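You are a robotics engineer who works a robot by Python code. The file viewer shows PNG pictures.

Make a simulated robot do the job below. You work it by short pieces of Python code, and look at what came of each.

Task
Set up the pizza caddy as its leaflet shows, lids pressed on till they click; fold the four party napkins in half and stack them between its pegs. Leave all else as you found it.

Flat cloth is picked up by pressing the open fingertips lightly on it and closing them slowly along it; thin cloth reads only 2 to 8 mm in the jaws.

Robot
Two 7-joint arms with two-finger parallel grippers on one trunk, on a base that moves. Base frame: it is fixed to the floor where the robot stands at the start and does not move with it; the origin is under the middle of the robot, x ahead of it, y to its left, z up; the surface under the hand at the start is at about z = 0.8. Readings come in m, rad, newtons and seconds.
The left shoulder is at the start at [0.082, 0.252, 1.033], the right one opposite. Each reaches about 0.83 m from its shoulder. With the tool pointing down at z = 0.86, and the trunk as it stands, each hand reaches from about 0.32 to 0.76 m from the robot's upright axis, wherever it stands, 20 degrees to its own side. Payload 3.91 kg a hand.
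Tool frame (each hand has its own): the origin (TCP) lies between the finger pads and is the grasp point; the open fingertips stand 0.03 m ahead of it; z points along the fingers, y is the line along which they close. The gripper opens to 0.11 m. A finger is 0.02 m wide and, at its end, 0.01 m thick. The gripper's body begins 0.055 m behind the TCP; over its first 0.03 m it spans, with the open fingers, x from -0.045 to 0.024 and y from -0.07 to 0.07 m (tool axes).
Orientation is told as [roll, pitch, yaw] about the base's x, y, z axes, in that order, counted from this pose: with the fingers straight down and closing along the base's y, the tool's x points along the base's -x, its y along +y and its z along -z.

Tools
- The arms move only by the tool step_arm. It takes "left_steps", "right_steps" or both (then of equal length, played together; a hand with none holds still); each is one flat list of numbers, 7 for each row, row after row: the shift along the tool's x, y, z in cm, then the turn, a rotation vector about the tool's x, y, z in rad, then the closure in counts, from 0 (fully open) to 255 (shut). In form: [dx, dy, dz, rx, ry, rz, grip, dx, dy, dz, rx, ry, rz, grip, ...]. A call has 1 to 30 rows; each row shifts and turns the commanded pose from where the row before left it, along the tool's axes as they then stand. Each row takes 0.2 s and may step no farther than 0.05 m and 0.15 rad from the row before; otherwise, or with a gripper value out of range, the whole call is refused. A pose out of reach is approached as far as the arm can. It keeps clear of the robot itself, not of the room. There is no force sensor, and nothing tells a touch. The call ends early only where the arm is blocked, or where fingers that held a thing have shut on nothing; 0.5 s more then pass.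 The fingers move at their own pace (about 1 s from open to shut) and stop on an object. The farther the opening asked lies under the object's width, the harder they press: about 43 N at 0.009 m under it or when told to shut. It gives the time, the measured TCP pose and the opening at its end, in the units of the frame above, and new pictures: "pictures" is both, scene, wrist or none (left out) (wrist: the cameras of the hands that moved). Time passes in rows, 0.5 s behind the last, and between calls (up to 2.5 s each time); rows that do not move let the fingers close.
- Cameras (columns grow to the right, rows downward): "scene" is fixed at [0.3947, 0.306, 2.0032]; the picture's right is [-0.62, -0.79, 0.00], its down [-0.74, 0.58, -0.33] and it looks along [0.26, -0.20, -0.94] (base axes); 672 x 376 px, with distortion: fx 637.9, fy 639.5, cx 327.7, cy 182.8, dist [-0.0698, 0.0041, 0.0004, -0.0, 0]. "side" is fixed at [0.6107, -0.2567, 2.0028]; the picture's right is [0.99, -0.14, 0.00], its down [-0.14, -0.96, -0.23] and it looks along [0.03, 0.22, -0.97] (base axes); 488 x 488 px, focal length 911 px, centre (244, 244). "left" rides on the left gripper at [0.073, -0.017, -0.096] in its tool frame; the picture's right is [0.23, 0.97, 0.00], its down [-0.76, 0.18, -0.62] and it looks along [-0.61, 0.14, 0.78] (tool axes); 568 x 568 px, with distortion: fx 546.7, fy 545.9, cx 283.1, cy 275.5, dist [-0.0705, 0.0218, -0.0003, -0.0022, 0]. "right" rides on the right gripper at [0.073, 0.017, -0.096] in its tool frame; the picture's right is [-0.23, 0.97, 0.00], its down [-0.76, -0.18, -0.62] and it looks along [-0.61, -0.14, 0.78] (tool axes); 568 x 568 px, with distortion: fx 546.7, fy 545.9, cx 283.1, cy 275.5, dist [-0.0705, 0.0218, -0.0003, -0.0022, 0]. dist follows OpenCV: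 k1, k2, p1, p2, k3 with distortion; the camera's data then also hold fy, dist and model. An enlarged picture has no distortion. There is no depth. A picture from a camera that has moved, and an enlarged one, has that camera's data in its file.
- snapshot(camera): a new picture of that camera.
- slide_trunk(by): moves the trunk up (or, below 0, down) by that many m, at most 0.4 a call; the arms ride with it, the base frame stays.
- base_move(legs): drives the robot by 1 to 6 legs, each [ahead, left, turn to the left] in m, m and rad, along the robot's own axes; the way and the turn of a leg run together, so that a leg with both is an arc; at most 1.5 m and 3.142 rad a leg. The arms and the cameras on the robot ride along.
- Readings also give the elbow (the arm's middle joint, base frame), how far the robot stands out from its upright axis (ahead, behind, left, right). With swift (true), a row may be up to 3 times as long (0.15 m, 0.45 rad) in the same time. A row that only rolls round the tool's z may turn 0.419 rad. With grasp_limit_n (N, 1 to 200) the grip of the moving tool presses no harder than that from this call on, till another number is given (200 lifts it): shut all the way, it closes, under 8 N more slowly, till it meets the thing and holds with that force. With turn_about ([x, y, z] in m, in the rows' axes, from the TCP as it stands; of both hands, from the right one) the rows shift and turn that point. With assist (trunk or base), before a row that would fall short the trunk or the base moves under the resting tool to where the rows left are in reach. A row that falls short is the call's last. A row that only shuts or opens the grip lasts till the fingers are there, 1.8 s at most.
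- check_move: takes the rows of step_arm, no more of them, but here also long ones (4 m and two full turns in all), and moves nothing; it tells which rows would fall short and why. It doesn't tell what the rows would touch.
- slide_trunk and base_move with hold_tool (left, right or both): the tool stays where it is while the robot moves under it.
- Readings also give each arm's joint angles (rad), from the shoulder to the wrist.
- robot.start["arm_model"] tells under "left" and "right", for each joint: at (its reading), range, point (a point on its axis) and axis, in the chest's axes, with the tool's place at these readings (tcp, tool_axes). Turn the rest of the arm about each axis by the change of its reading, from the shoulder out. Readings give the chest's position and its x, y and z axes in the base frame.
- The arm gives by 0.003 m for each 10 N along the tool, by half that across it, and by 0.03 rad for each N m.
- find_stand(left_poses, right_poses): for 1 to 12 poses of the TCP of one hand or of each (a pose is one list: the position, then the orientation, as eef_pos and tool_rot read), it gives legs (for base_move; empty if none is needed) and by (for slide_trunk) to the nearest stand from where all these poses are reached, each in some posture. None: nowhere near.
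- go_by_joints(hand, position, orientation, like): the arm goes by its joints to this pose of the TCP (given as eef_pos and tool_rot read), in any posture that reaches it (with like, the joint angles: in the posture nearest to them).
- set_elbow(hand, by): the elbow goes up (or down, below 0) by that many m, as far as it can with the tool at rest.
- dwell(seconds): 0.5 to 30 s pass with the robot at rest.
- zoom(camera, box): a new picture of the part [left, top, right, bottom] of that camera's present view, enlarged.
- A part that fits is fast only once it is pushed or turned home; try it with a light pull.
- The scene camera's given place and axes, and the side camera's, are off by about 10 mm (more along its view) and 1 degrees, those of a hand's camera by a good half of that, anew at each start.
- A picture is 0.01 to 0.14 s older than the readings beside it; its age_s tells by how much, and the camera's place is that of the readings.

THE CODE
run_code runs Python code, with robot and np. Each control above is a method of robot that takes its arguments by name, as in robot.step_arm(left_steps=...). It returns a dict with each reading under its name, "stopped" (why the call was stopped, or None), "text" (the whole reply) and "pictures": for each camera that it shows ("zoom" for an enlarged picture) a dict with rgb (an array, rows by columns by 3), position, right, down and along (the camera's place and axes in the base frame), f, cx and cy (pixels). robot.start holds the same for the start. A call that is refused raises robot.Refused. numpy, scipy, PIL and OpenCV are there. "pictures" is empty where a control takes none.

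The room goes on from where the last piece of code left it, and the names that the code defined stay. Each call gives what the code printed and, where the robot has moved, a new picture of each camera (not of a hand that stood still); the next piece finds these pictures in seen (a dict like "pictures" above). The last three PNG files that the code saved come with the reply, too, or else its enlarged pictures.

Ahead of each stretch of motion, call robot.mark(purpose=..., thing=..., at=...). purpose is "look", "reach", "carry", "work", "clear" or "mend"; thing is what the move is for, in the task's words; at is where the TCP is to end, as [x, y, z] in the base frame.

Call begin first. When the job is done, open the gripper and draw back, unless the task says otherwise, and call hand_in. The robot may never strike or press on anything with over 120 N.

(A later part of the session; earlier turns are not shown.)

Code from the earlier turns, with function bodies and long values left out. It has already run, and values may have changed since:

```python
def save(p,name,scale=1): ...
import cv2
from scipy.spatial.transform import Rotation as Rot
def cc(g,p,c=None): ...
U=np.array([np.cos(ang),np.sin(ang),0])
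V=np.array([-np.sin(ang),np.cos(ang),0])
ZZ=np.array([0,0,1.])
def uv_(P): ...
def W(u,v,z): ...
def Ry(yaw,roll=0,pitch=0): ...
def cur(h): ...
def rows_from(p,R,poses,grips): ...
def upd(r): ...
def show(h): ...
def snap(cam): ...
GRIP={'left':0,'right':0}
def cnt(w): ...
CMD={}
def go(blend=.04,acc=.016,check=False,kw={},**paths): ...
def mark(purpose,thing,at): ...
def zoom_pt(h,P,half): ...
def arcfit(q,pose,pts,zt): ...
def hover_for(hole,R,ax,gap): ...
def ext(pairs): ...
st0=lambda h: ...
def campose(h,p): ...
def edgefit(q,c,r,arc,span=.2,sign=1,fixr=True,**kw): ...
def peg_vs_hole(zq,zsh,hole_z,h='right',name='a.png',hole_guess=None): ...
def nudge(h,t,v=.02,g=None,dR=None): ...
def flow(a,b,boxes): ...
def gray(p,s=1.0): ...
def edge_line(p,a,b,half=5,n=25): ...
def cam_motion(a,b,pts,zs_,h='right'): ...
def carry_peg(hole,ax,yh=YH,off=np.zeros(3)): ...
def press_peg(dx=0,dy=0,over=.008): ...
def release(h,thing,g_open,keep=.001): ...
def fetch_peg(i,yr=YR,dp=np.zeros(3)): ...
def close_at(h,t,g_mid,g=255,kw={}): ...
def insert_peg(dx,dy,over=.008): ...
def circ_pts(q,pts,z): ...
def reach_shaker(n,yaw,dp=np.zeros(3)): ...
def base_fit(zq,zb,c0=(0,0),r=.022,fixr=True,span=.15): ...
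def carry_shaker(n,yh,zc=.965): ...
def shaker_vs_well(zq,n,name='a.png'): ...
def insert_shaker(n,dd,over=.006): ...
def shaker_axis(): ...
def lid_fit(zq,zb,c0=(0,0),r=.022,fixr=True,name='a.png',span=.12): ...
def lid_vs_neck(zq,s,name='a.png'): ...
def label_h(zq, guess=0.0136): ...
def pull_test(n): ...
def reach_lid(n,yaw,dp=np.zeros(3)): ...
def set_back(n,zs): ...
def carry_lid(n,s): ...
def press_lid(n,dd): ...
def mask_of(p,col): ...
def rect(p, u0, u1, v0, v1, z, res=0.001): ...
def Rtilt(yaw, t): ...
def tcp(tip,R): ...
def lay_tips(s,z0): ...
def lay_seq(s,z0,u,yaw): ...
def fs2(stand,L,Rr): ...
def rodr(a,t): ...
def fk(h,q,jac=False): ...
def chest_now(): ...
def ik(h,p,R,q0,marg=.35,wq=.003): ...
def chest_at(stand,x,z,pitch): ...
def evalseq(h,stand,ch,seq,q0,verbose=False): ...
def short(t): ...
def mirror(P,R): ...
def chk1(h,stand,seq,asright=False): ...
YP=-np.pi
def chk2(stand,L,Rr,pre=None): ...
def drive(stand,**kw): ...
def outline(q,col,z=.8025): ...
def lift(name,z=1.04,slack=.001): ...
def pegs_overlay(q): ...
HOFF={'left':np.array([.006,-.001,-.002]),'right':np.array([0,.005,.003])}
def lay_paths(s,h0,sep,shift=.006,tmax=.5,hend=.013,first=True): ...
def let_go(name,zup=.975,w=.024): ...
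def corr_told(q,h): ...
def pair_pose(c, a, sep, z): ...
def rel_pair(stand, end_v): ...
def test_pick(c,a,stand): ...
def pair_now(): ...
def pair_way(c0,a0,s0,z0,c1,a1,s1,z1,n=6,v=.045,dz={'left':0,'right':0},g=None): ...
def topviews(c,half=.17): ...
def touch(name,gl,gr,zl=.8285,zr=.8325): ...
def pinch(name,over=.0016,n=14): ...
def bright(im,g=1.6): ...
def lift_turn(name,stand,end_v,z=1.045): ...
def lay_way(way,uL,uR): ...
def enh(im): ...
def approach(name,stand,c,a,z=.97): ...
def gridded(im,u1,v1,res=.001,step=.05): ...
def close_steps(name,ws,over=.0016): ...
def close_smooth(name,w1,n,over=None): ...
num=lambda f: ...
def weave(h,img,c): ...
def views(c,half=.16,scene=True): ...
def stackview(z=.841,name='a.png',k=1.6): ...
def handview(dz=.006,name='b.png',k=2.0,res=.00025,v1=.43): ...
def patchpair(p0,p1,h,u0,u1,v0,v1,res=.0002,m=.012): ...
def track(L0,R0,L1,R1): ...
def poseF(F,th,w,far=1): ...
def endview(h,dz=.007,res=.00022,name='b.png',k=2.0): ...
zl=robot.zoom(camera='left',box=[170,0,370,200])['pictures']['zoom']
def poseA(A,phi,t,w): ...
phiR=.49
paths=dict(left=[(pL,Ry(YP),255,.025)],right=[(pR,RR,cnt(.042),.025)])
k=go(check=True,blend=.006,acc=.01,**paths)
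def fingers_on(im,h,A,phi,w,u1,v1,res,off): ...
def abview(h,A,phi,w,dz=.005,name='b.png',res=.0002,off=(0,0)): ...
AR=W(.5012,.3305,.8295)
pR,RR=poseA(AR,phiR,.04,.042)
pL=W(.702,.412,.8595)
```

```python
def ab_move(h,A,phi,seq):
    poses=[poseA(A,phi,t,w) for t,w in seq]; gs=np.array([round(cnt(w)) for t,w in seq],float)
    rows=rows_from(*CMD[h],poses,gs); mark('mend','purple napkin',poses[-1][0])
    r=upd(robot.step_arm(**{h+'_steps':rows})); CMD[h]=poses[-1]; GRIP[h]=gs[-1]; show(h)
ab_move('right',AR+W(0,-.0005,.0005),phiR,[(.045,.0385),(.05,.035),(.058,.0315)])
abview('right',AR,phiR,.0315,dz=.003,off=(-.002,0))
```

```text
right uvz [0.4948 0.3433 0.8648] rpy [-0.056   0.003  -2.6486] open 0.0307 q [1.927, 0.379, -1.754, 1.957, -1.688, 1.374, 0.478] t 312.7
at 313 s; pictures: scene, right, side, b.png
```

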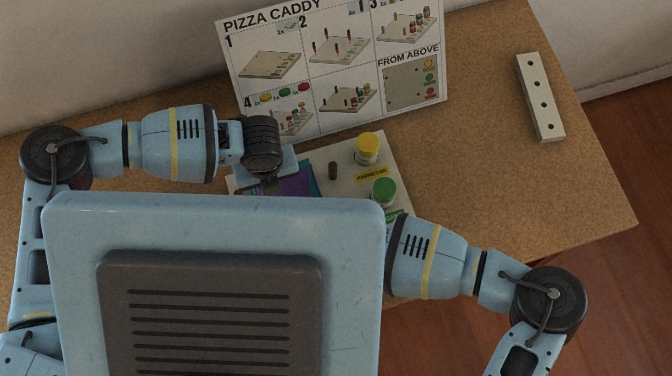

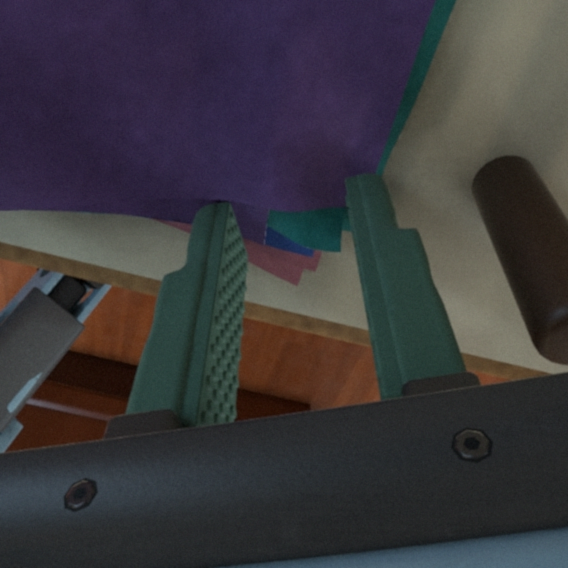

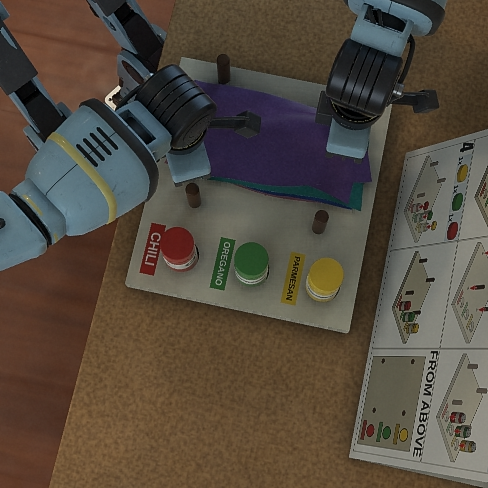

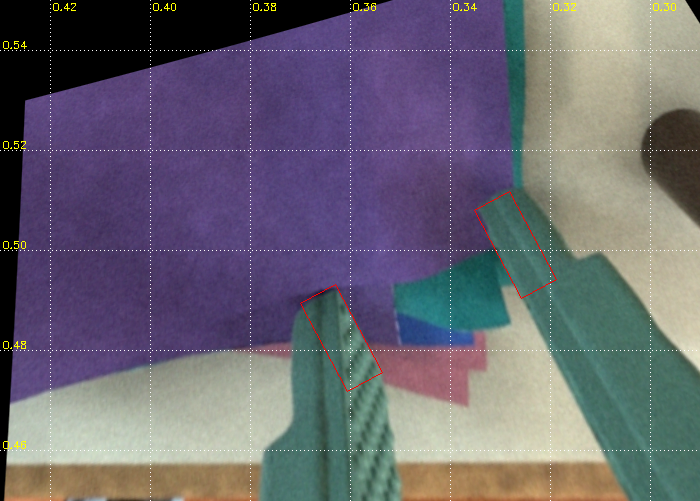

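```python
save(enh(robot.zoom(camera='right',box=[190,120,400,330])['pictures']['zoom']['rgb']),'a.png')
save(enh(robot.zoom(camera='side',box=[150,60,390,240])['pictures']['zoom']['rgb']),'b.png')
```

```text
at 313 s; pictures: a.png, b.png
```

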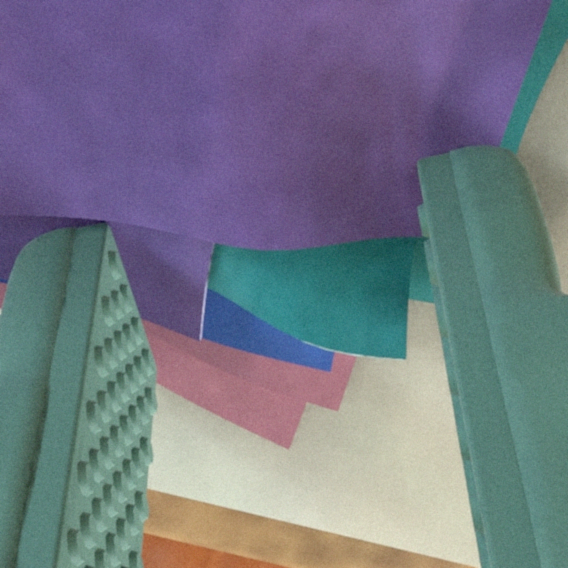

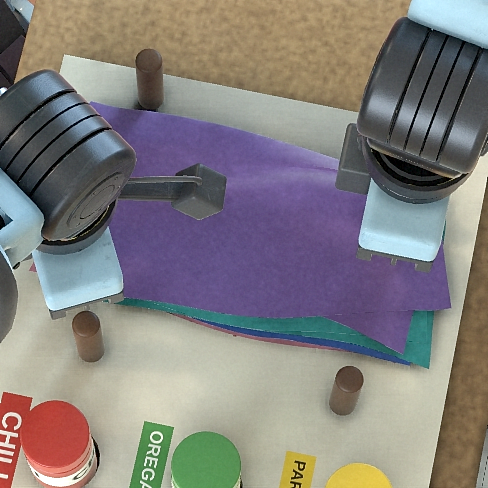

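```python
ab_move('right',AR+W(0,-.0005,.001),phiR,[(.066,.028),(.078,.0245),(.09,.021)])
abview('right',AR,phiR,.021,dz=.003,off=(-.002,0))
save(enh(robot.zoom(camera='right',box=[190,120,400,330])['pictures']['zoom']['rgb']),'a.png')
```

```text
right uvz [0.4975 0.3384 0.8649] rpy [-0.093   0.003  -2.6526] open 0.0209 q [1.932, 0.391, -1.756, 1.93, -1.646, 1.354, 0.433] t 313.6
at 314 s; pictures: scene, right, side, b.png, a.png
```

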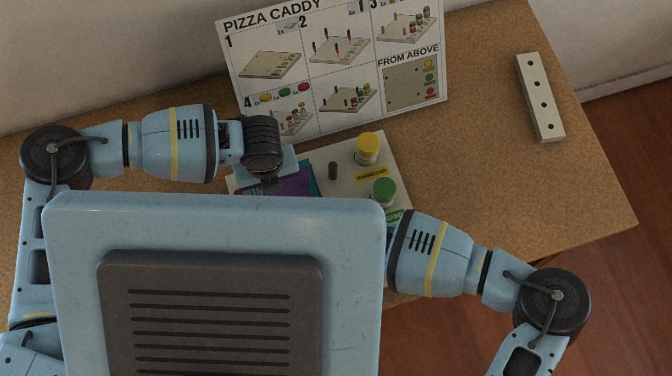

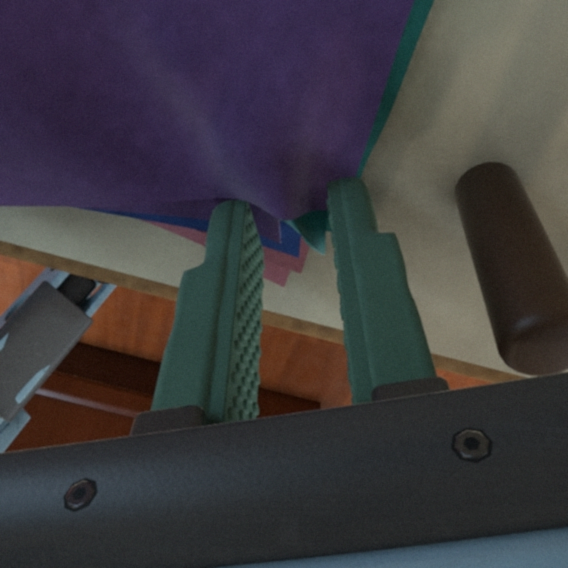

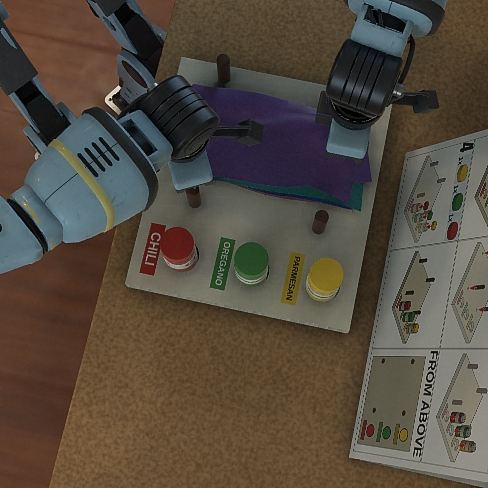

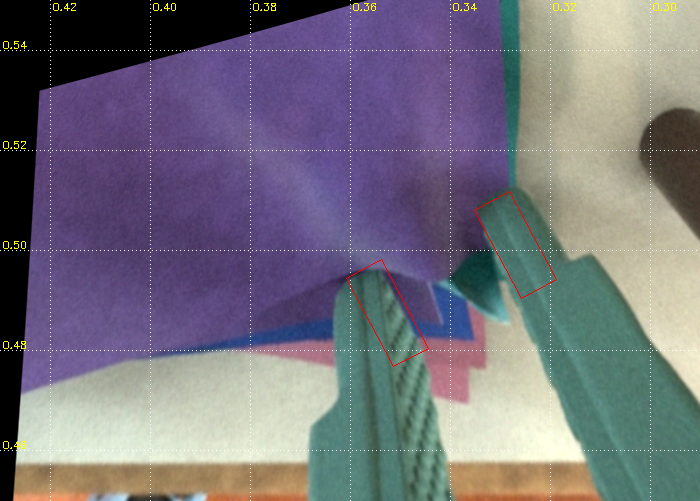

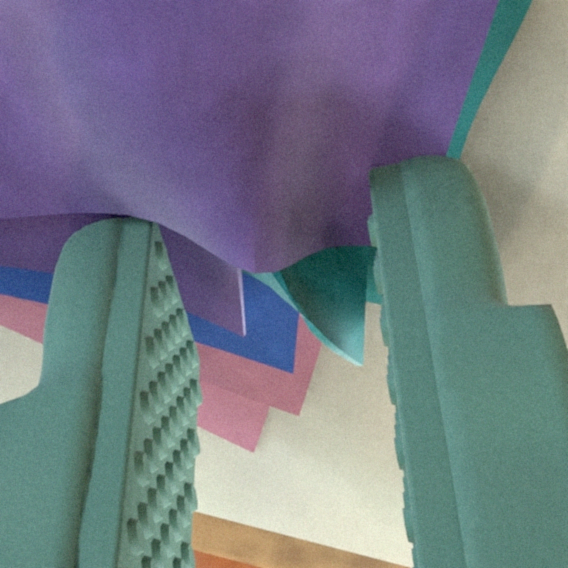

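```python
p,R_=CMD['right']; t0=.09; w=.021
d=(np.sin(phiR)*U-np.cos(phiR)*V); Bp=p+R_@[0,0,.03]-d*(w/2+.003)
poses=[]
for t,dz in((-.02,.001),(-.13,.002),(-.13,.010),(-.08,.026),(0,.04)):
    R2=Rot.from_euler('z',phiR).as_matrix()@Rtilt(YP,-t); dd=d*np.cos(t)-np.sin(t)*ZZ
    poses.append((tcp(Bp+[0,0,dz]+dd*(w/2+.003),R2),R2))
pl,Rl=CMD['left']; posesL=[(pl+[0,0,z],Rl) for z in(0,0,.008,.022,.036)]
mark('mend','purple napkin',poses[-1][0])
r=upd(robot.step_arm(right_steps=rows_from(p,R_,poses,np.full(5,GRIP['right'],float)),left_steps=rows_from(pl,Rl,posesL,np.full(5,255.))))
CMD['right']=poses[-1]; CMD['left']=posesL[-1]; show('left'); show('right')
endview('right',name='a.png'); endview('left',name='b.png'); stackview(z=.84,name='c.png')
```

```text
left uvz [0.7017 0.412  0.8957] rpy [-0.004  -0.002   3.1424] open 0.0 q [2.025, 0.536, -1.752, 1.663, 1.559, -1.395, -1.391] t 315.3
right uvz [0.4962 0.3396 0.9021] rpy [ 0.004   0.     -2.6536] open 0.0209 q [2.009, 0.377, -1.724, 2.002, -1.653, 1.433, 0.524] t 315.3
at 315 s; pictures: scene, right, left, side, a.png, b.png, c.png
```

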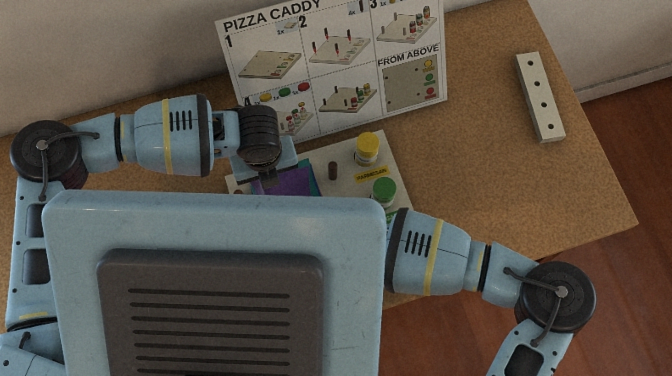

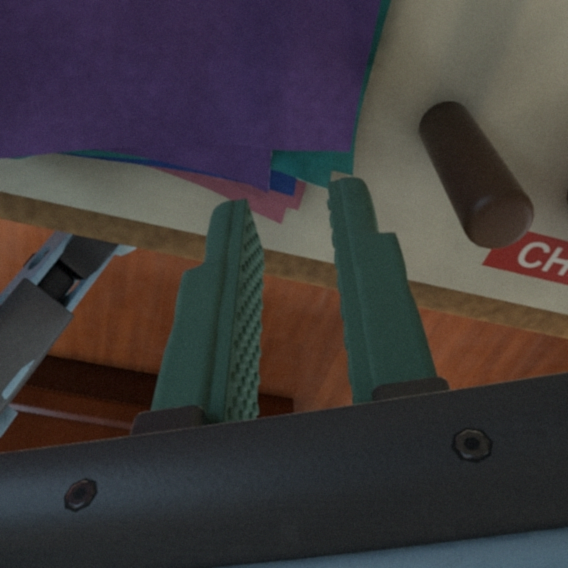

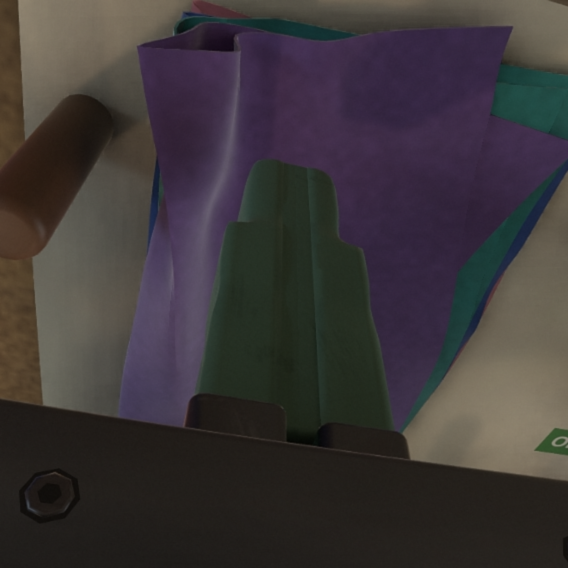

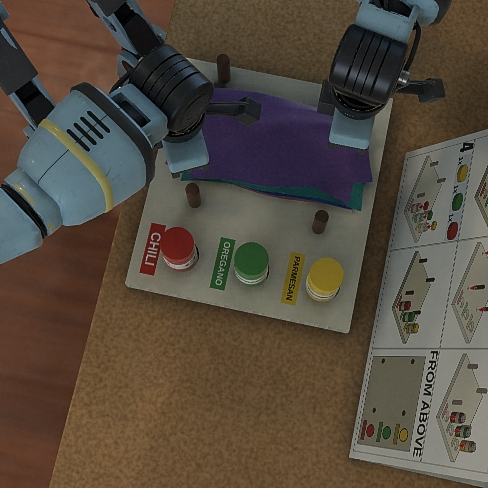

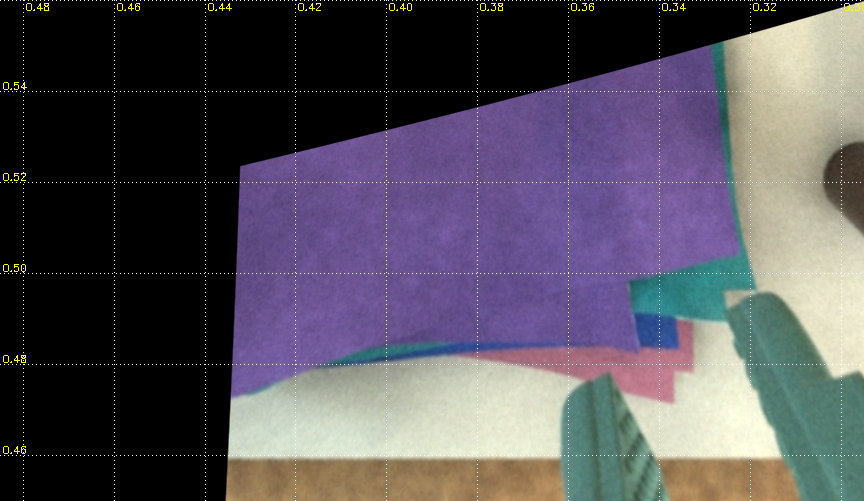

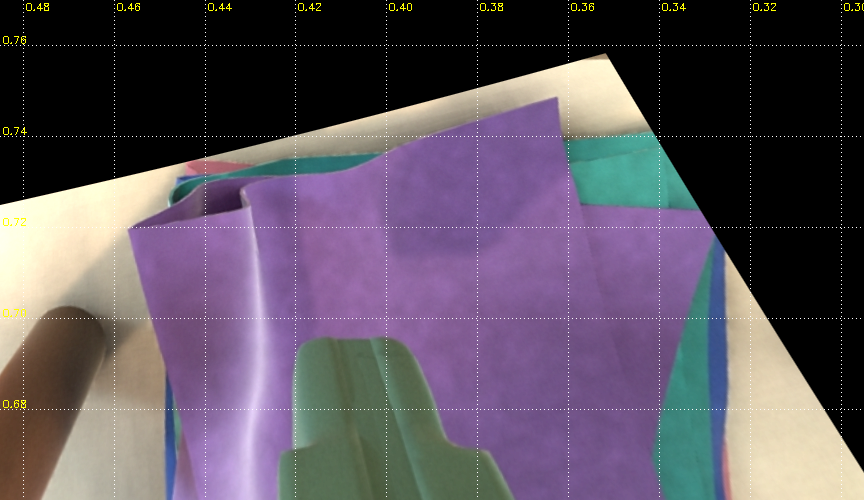

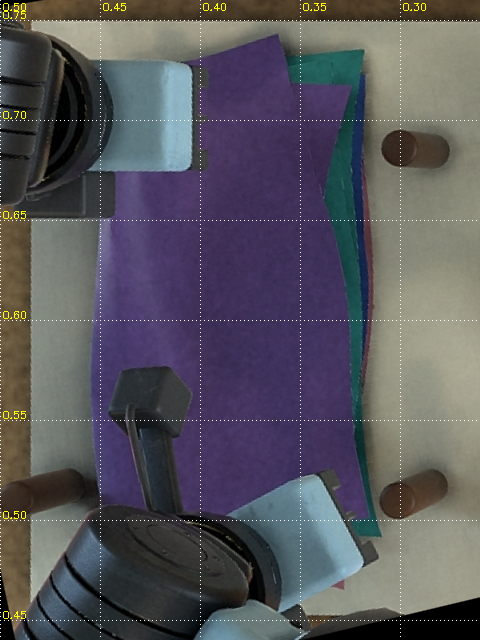

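```python
phiL=-.25; AL=W(.719,.336,.8258); wL=.042
pL,RL=poseA(AL,phiL,.045,wL); RRp=Rot.from_euler('z',phiR).as_matrix()@Ry(YP); pR=W(.563,.436,.8645)
paths=dict(left=[(pL+[0,0,.028],RL,cnt(wL),.025),(pL+[0,0,.009],RL,None,.012),(pL,RL,None,.006)],
           right=[(pR+[0,0,.036],RRp,255,.025),(pR+[0,0,.010],RRp,None,.012),(pR,RRp,None,.006)])
k=go(check=True,blend=.006,acc=.009,**paths); print(k)
if 'every' in k[1]:
    mark('mend','purple napkin',pL); go(blend=.006,acc=.009,**paths)
    abview('left',AL,phiL,wL,dz=.004)
```

```text
(10, 'every row is in reach')
left uvz [0.7234 0.3542 0.8607] rpy [-0.041  -0.001   2.8914] open 0.0397 q [1.967, 0.323, -1.78, 1.314, 1.569, -1.381, -1.773] t 318.2
   rows 10 err mm [-0.5 -0.9  4. ]
right uvz [0.5628 0.4363 0.8653] rpy [-0.002  -0.005  -2.6536] open 0.0 q [1.929, 0.016, -1.745, 1.667, -1.677, 1.408, 0.56] t 318.2
   rows 10 err mm [-0.2  0.3  0.8]
at 318 s; pictures: scene, right, left, side, b.png
```

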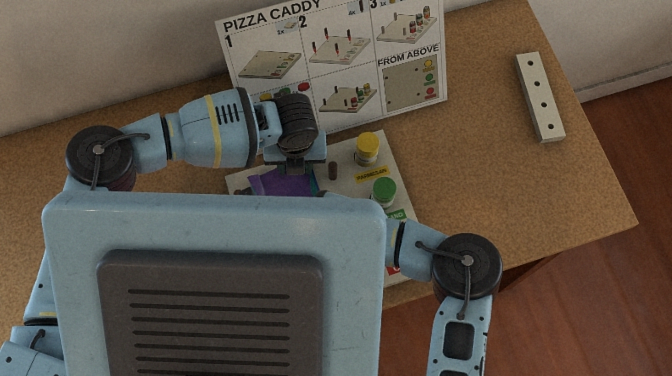

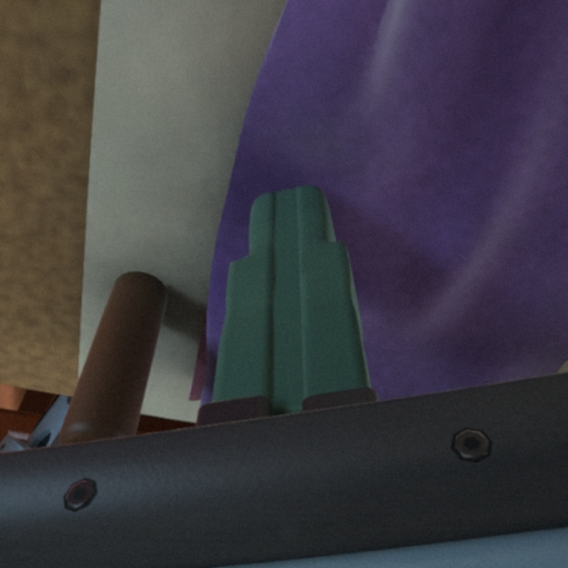

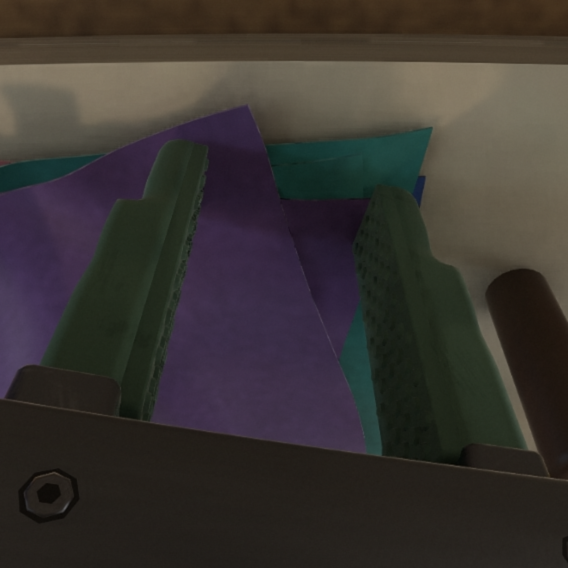

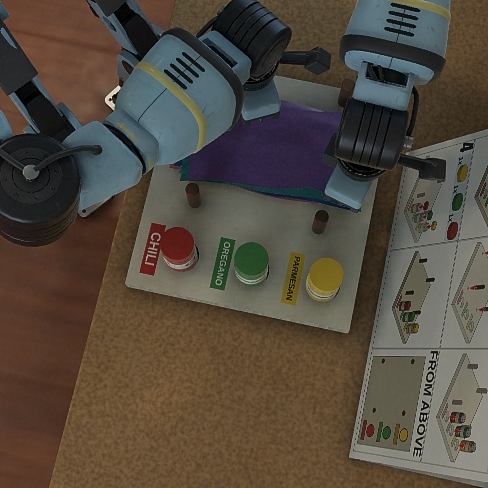

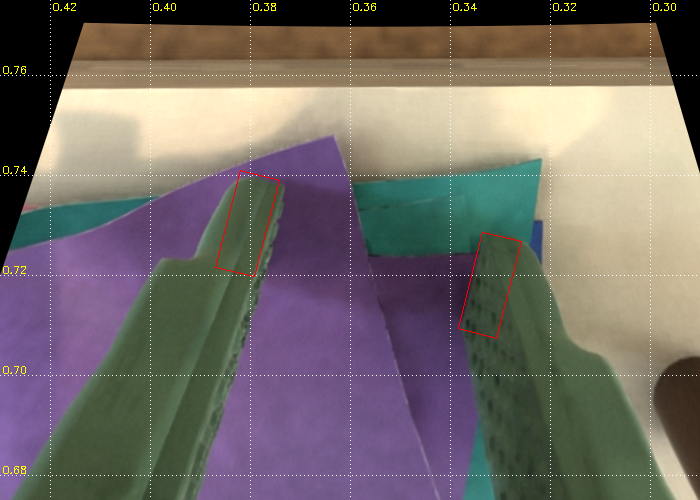

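```python
seq=[(.047,.040),(.05,.0365),(.055,.033),(.06,.0295),(.068,.026)]
poses=[poseA(AL+W(0,0,.0005),phiL,t,w) for t,w in seq]; gs=np.array([round(cnt(w)) for t,w in seq],float)
pr,Rr_=CMD['right']; pr2=pr-[0,0,.0017]
mark('mend','purple napkin',poses[-1][0])
r=upd(robot.step_arm(left_steps=rows_from(*CMD['left'],poses,gs),right_steps=rows_from(pr,Rr_,[(pr2,Rr_)]*5,np.full(5,255.))))
CMD['left']=poses[-1]; GRIP['left']=gs[-1]; CMD['right']=(pr2,Rr_); show('left'); show('right')
abview('left',AL,phiL,.026,dz=.004)
```

```text
left uvz [0.7216 0.347  0.8608] rpy [-0.065   0.002   2.8914] open 0.0258 q [1.965, 0.284, -1.782, 1.269, 1.571, -1.401, -1.78] t 319.5
right uvz [0.5628 0.4368 0.8648] rpy [-0.002  -0.003  -2.6536] open 0.0 q [1.929, 0.014, -1.747, 1.667, -1.681, 1.407, 0.562] t 319.5
at 319 s; pictures: scene, left, side, b.png
```

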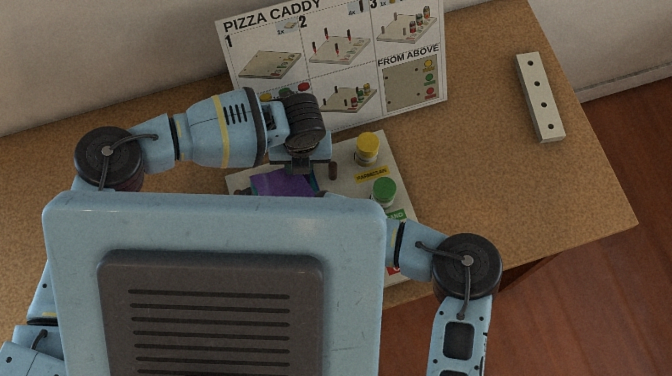

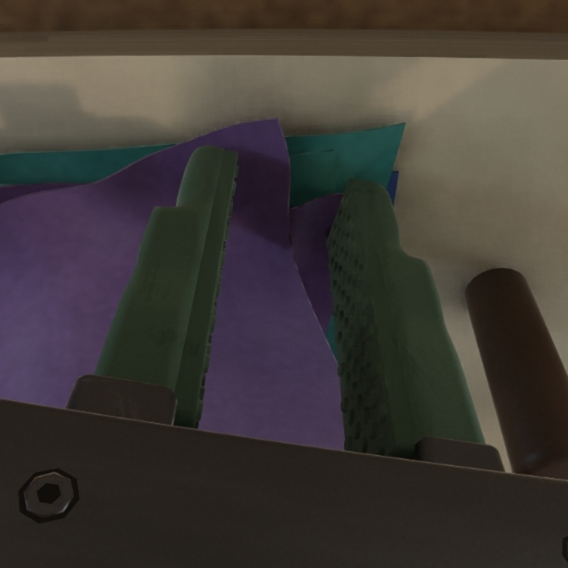

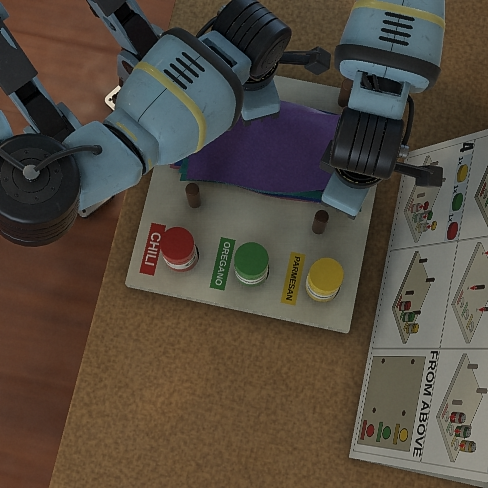

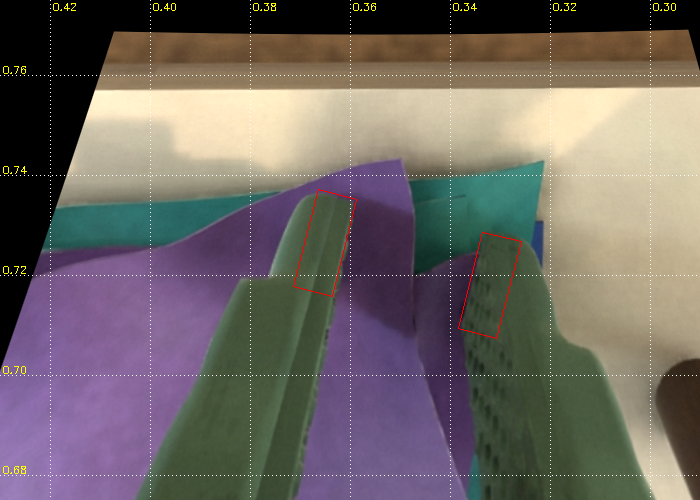

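```python
save(enh(robot.zoom(camera='left',box=[200,100,420,320])['pictures']['zoom']['rgb']),'a.png')
save(enh(robot.zoom(camera='scene',box=[240,130,360,210])['pictures']['zoom']['rgb']),'b.png')
save(enh(robot.zoom(camera='side',box=[150,60,390,240])['pictures']['zoom']['rgb']),'c.png')
```

```text
at 319 s; pictures: a.png, b.png, c.png
```

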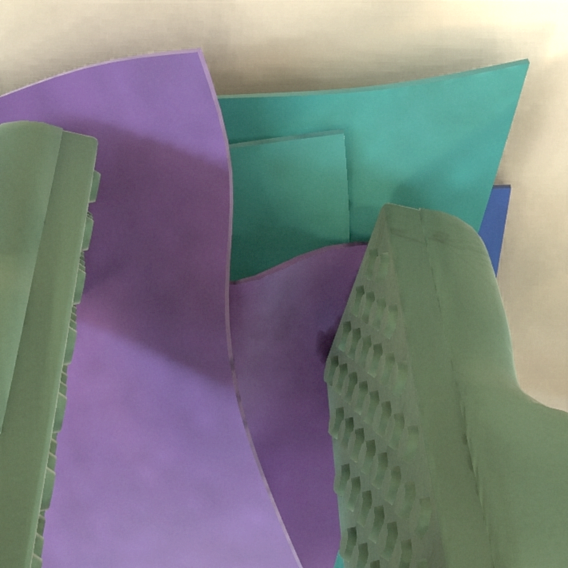

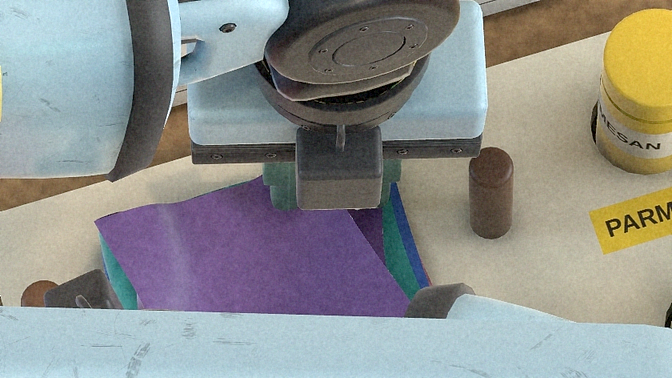

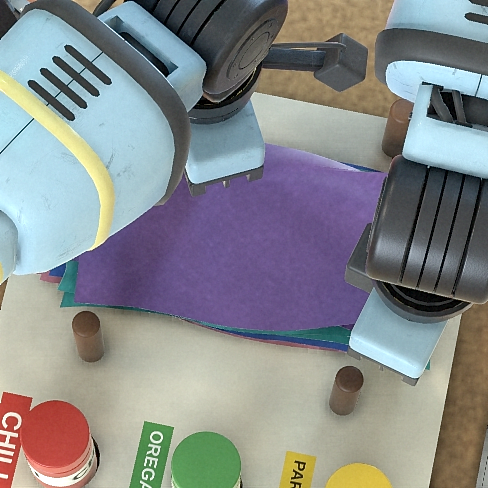

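```python
ab_move('left',AL+W(0,0,.0012),phiL,[(.078,.0225),(.09,.019),(.105,.0155)])
abview('left',AL,phiL,.0155,dz=.004)
save(enh(robot.zoom(camera='left',box=[200,100,420,320])['pictures']['zoom']['rgb']),'a.png')
```

```text
left uvz [0.7201 0.3405 0.8607] rpy [-0.1     0.002   2.8894] open 0.0157 q [1.967, 0.243, -1.787, 1.22, 1.574, -1.433, -1.787] t 320.4
at 320 s; pictures: scene, left, side, b.png, a.png
```

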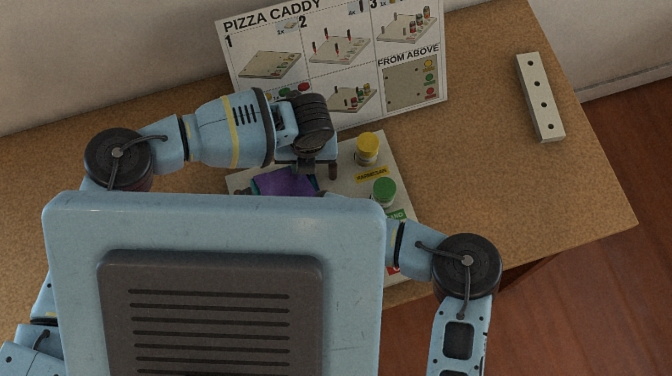

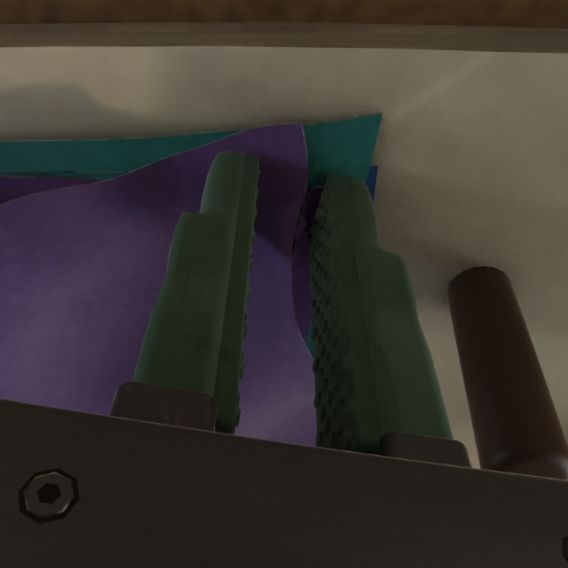

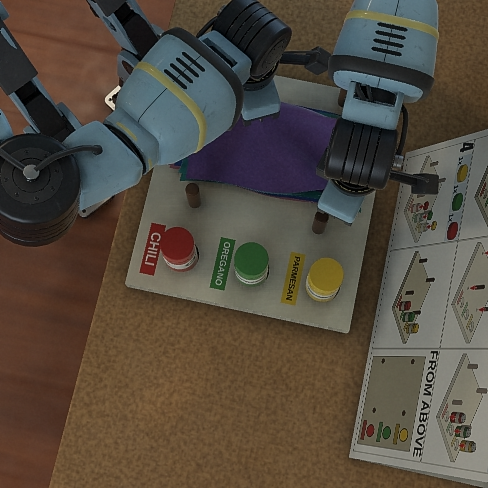

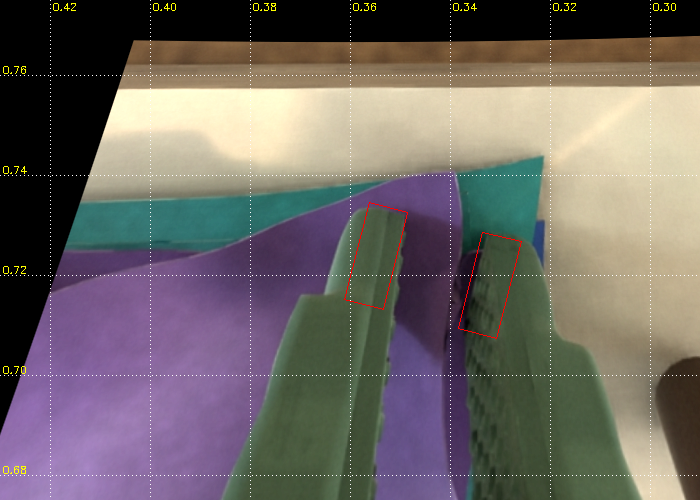

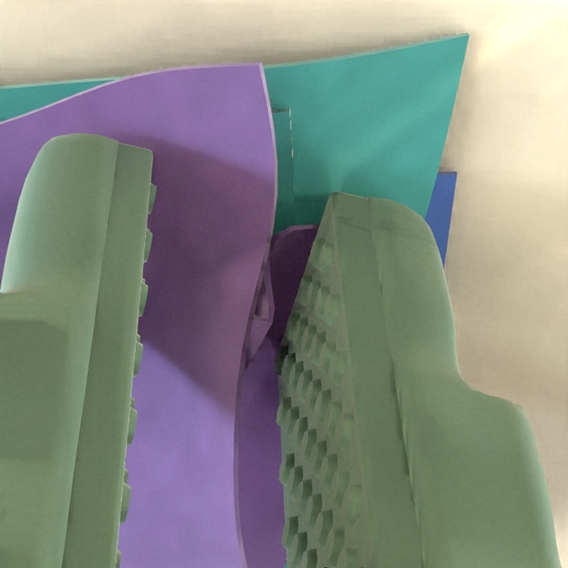

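```python
p,R_=CMD['left']; w=.0155
dL=(np.sin(phiL)*U-np.cos(phiL)*V); BpL=p+R_@[0,0,.03]-dL*(w/2+.003)
def poseB(Bp,phi,t,w,dz=0):
    d=(np.sin(phi)*U-np.cos(phi)*V); R2=Rot.from_euler('z',phi).as_matrix()@Rtilt(YP,-t); dd=d*np.cos(t)-np.sin(t)*ZZ
    return tcp(Bp+[0,0,dz]+dd*(w/2+.003),R2),R2
seq=[(-.02,.0155,.001),(-.14,.0155,.001),(-.22,.0195,.001),(-.22,.024,.001),(-.22,.028,.001)]
poses=[poseB(BpL,phiL,*s) for s in seq]; gs=np.array([round(cnt(s[1])) for s in seq],float)
mark('mend','purple napkin',poses[-1][0]); r=upd(robot.step_arm(left_steps=rows_from(p,R_,poses,gs))); CMD['left']=poses[-1]; GRIP['left']=gs[-1]; show('left')
print(uv_(BpL), uv_(cur('left')[0]-CMD['left'][0]))
abview('left',AL,phiL,.0155,dz=.004)
save(enh(robot.zoom(camera='left',box=[200,60,460,320])['pictures']['zoom']['rgb']),'a.png')
```

```text
left uvz [0.7211 0.3447 0.8653] rpy [0.215  0.     2.8894] open 0.0284 q [1.923, 0.449, -1.707, 1.44, 1.548, -1.171, -1.78] t 321.8
[0.7236 0.3539 0.8278] [-0.      0.0006  0.0035]
at 322 s; pictures: scene, left, side, b.png, a.png
```

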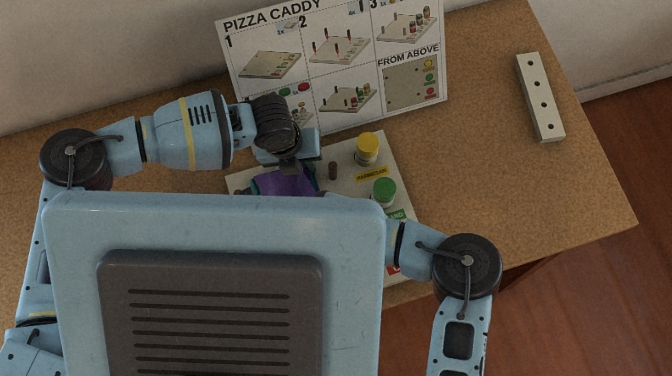

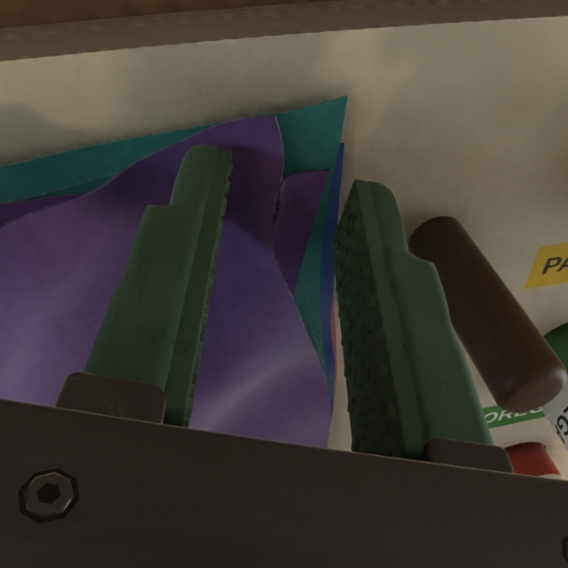

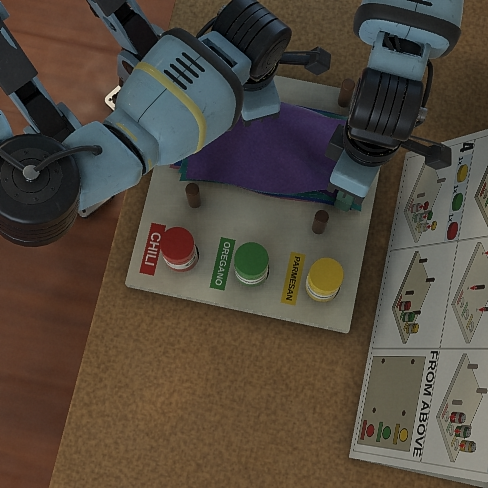

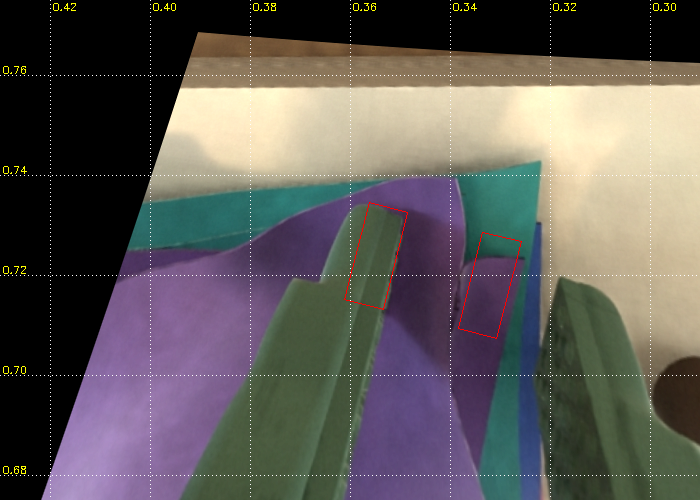

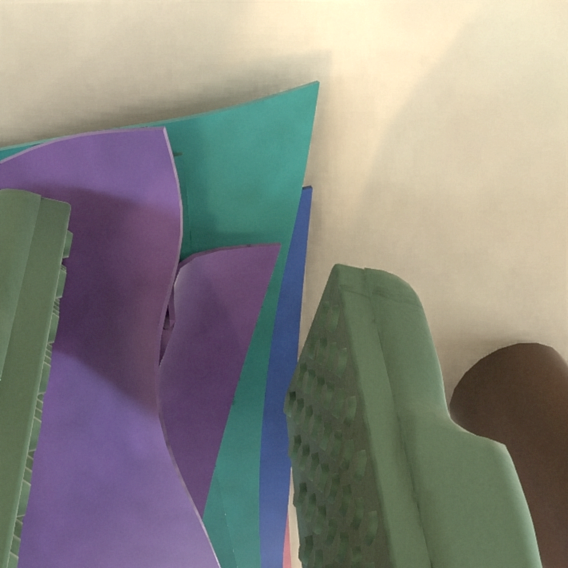

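```python
paths={}
for h,u,v in(('left',.72,.415),('right',.50,.43)):
    p,R_=CMD[h]
    paths[h]=[(p+[0,0,.026],R_,None,.012),(p+[0,0,.058],R_,None,.025),(W(u,v,.965),Ry(YP),cnt(.03),.035)]
mark('clear','purple napkin',paths['left'][-1][0]); go(blend=.01,acc=.012,**paths)
stackview(z=.84,name='c.png'); endview('right',name='a.png'); endview('left',name='b.png')
```

```text
left uvz [0.7208 0.4153 0.9655] rpy [-0.002  -0.003   3.1394] open 0.0284 q [2.131, 0.562, -1.698, 1.634, 1.663, -1.499, -1.461] t 324.4
   rows 10 err mm [0.8 0.3 0.5]
right uvz [0.4994 0.4304 0.9646] rpy [-0.002   0.003   3.1384] open 0.0313 q [2.091, 0.147, -1.606, 1.984, -1.522, 1.517, 1.216] t 324.4
   rows 10 err mm [-0.6  0.4 -0.4]
at 324 s; pictures: scene, right, left, side, c.png, a.png, b.png
```

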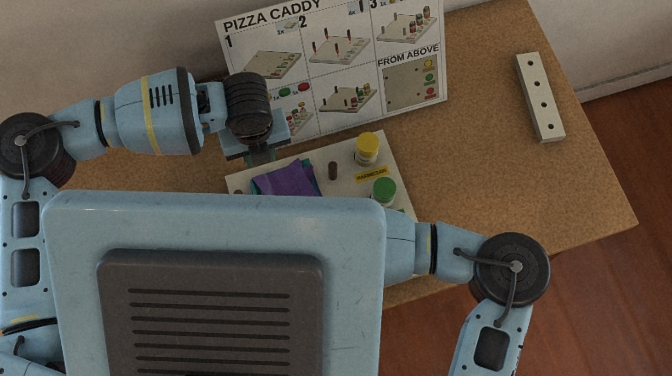

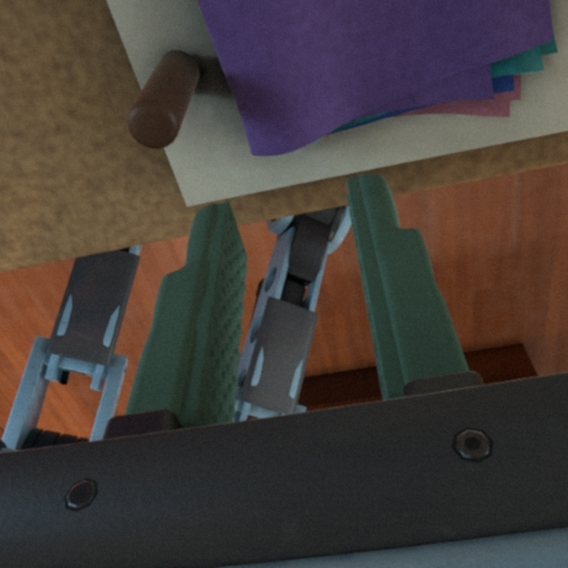

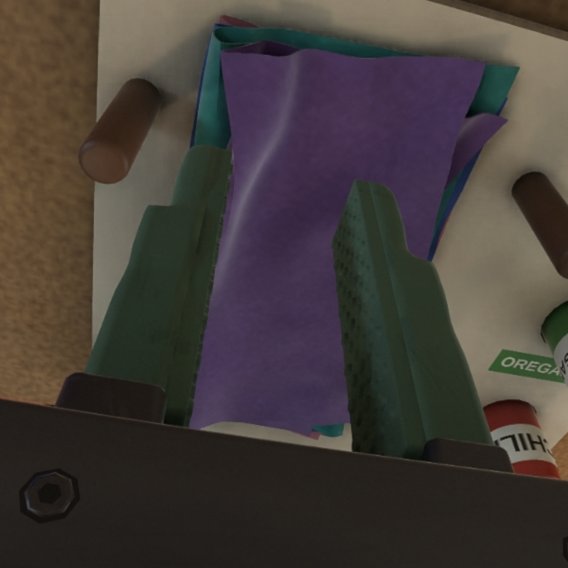

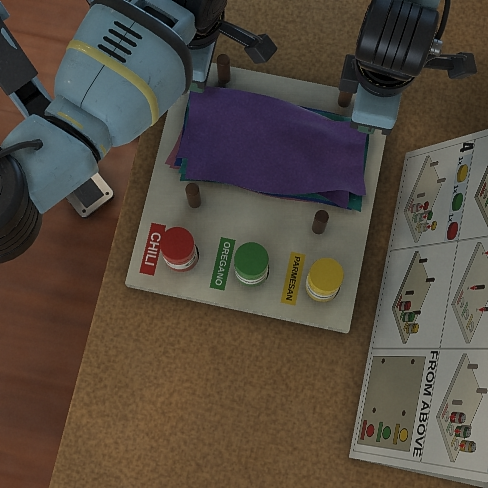

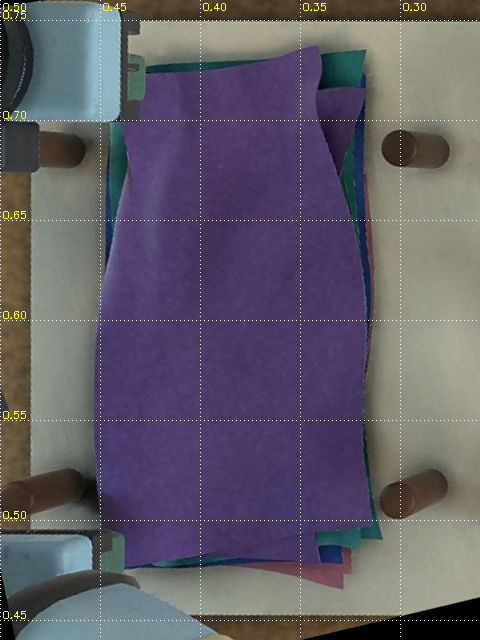

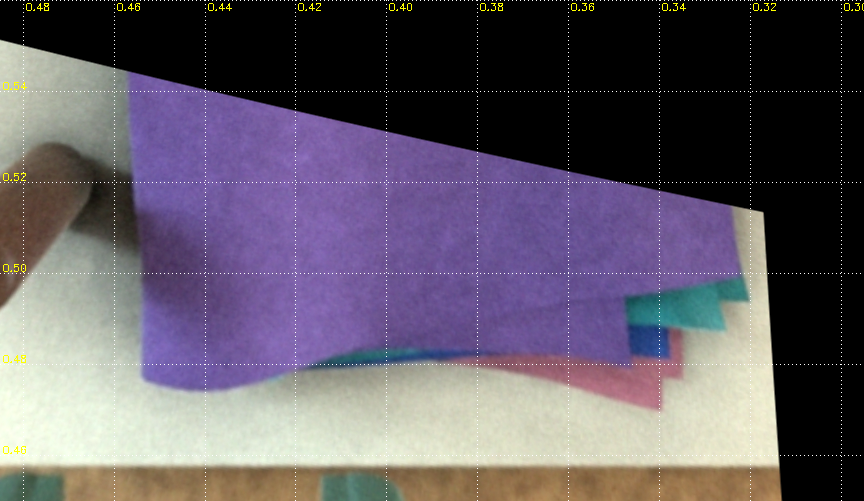

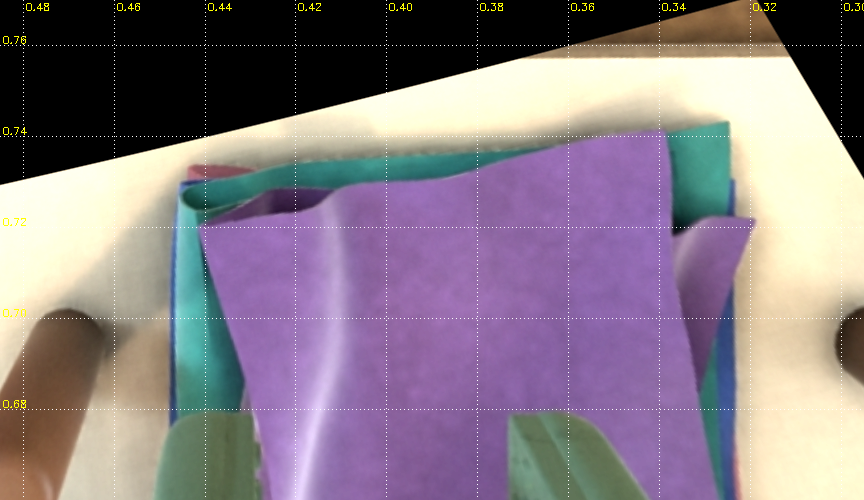

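```python
phiR=-.06; AR=W(.4845,.3535,.8321); wR=.05
pR,RR=poseA(AR,phiR,.022,wR)
paths=dict(right=[(pR+[0,0,.030],RR,cnt(wR),.03),(pR+[0,0,.010],RR,None,.012),(pR,RR,None,.006)])
k=go(check=True,blend=.008,acc=.01,**paths); print(k)
if 'every' in k[1]:
    mark('mend','purple napkin',pR); go(blend=.008,acc=.01,**paths)
def abview(h,A,phi,w,dz=.005,name='b.png',res=.00022,off=(0,0)):
    u0,u1=(.665,.765) if h=='left' else (.45,.55); v1=.475
    q=cc(h,snap(h)); z=.8287+dz+HOFF[h][2]
    save(fingers_on(np.ascontiguousarray(bright(gridded(rect(q,u0,u1,.30,v1,z,res),u1,v1,res,.02),2.0)),h,A,phi,w,u1,v1,res,np.array(off)),name)
abview('right',AR,phiR,wR,dz=.004,off=(-.002,0))
```

```text
(8, 'every row is in reach')
right uvz [0.4856 0.3779 0.8657] rpy [-0.021   0.003   3.0804] open 0.0502 q [1.934, 0.302, -1.775, 2.016, -1.742, 1.379, 1.178] t 326.3
   rows 8 err mm [-0.3  0.1  3.1]
at 326 s; pictures: scene, right, side, b.png
```

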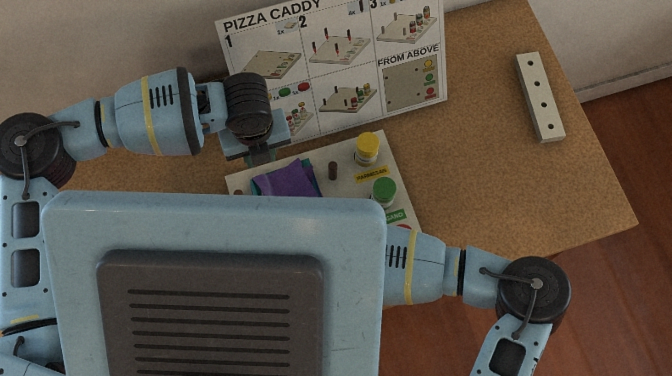

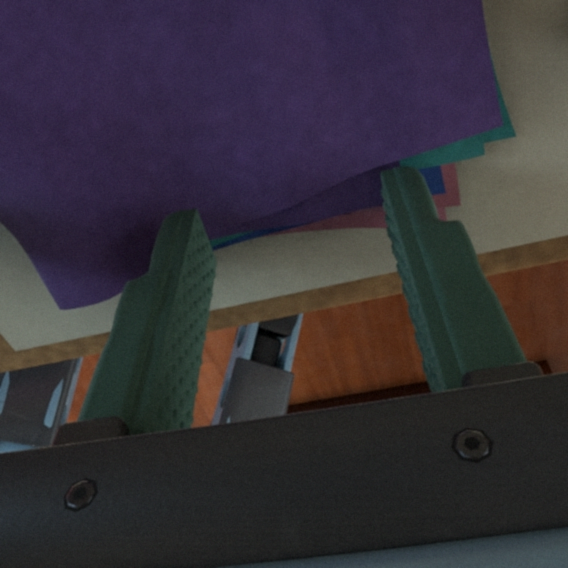

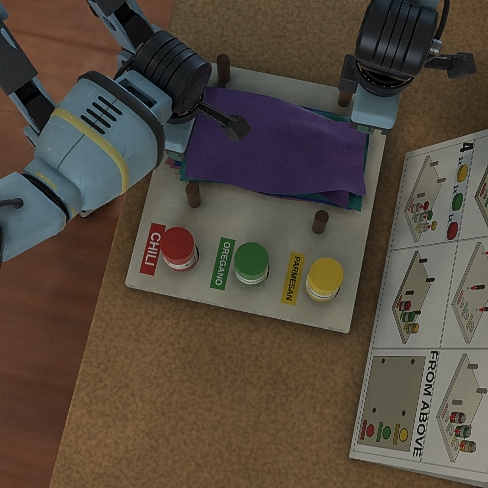

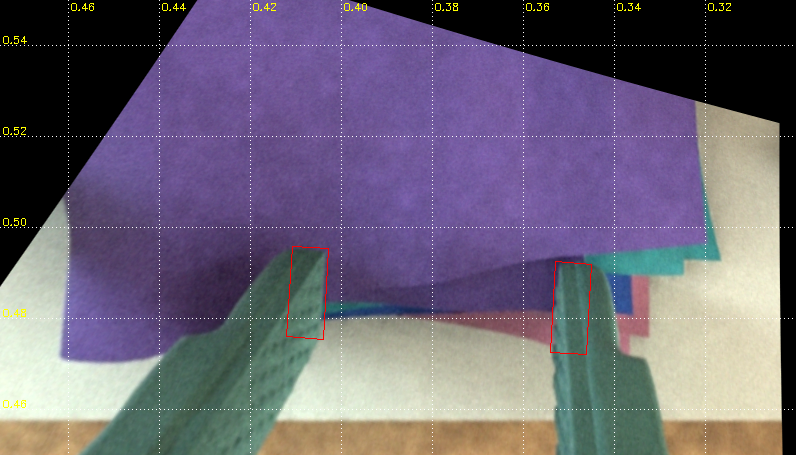

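```python
ab_move('right',AR+W(0,.0005,0),phiR,[(.021,.0535),(.02,.057),(.019,.0605)])
abview('right',AR,phiR,.0605,dz=.004,off=(-.002,0))
```

```text
right uvz [0.4863 0.3832 0.8657] rpy [-0.016   0.005   3.0774] open 0.0603 q [1.934, 0.284, -1.775, 2.014, -1.745, 1.386, 1.197] t 327.5
at 328 s; pictures: scene, right, side, b.png
```

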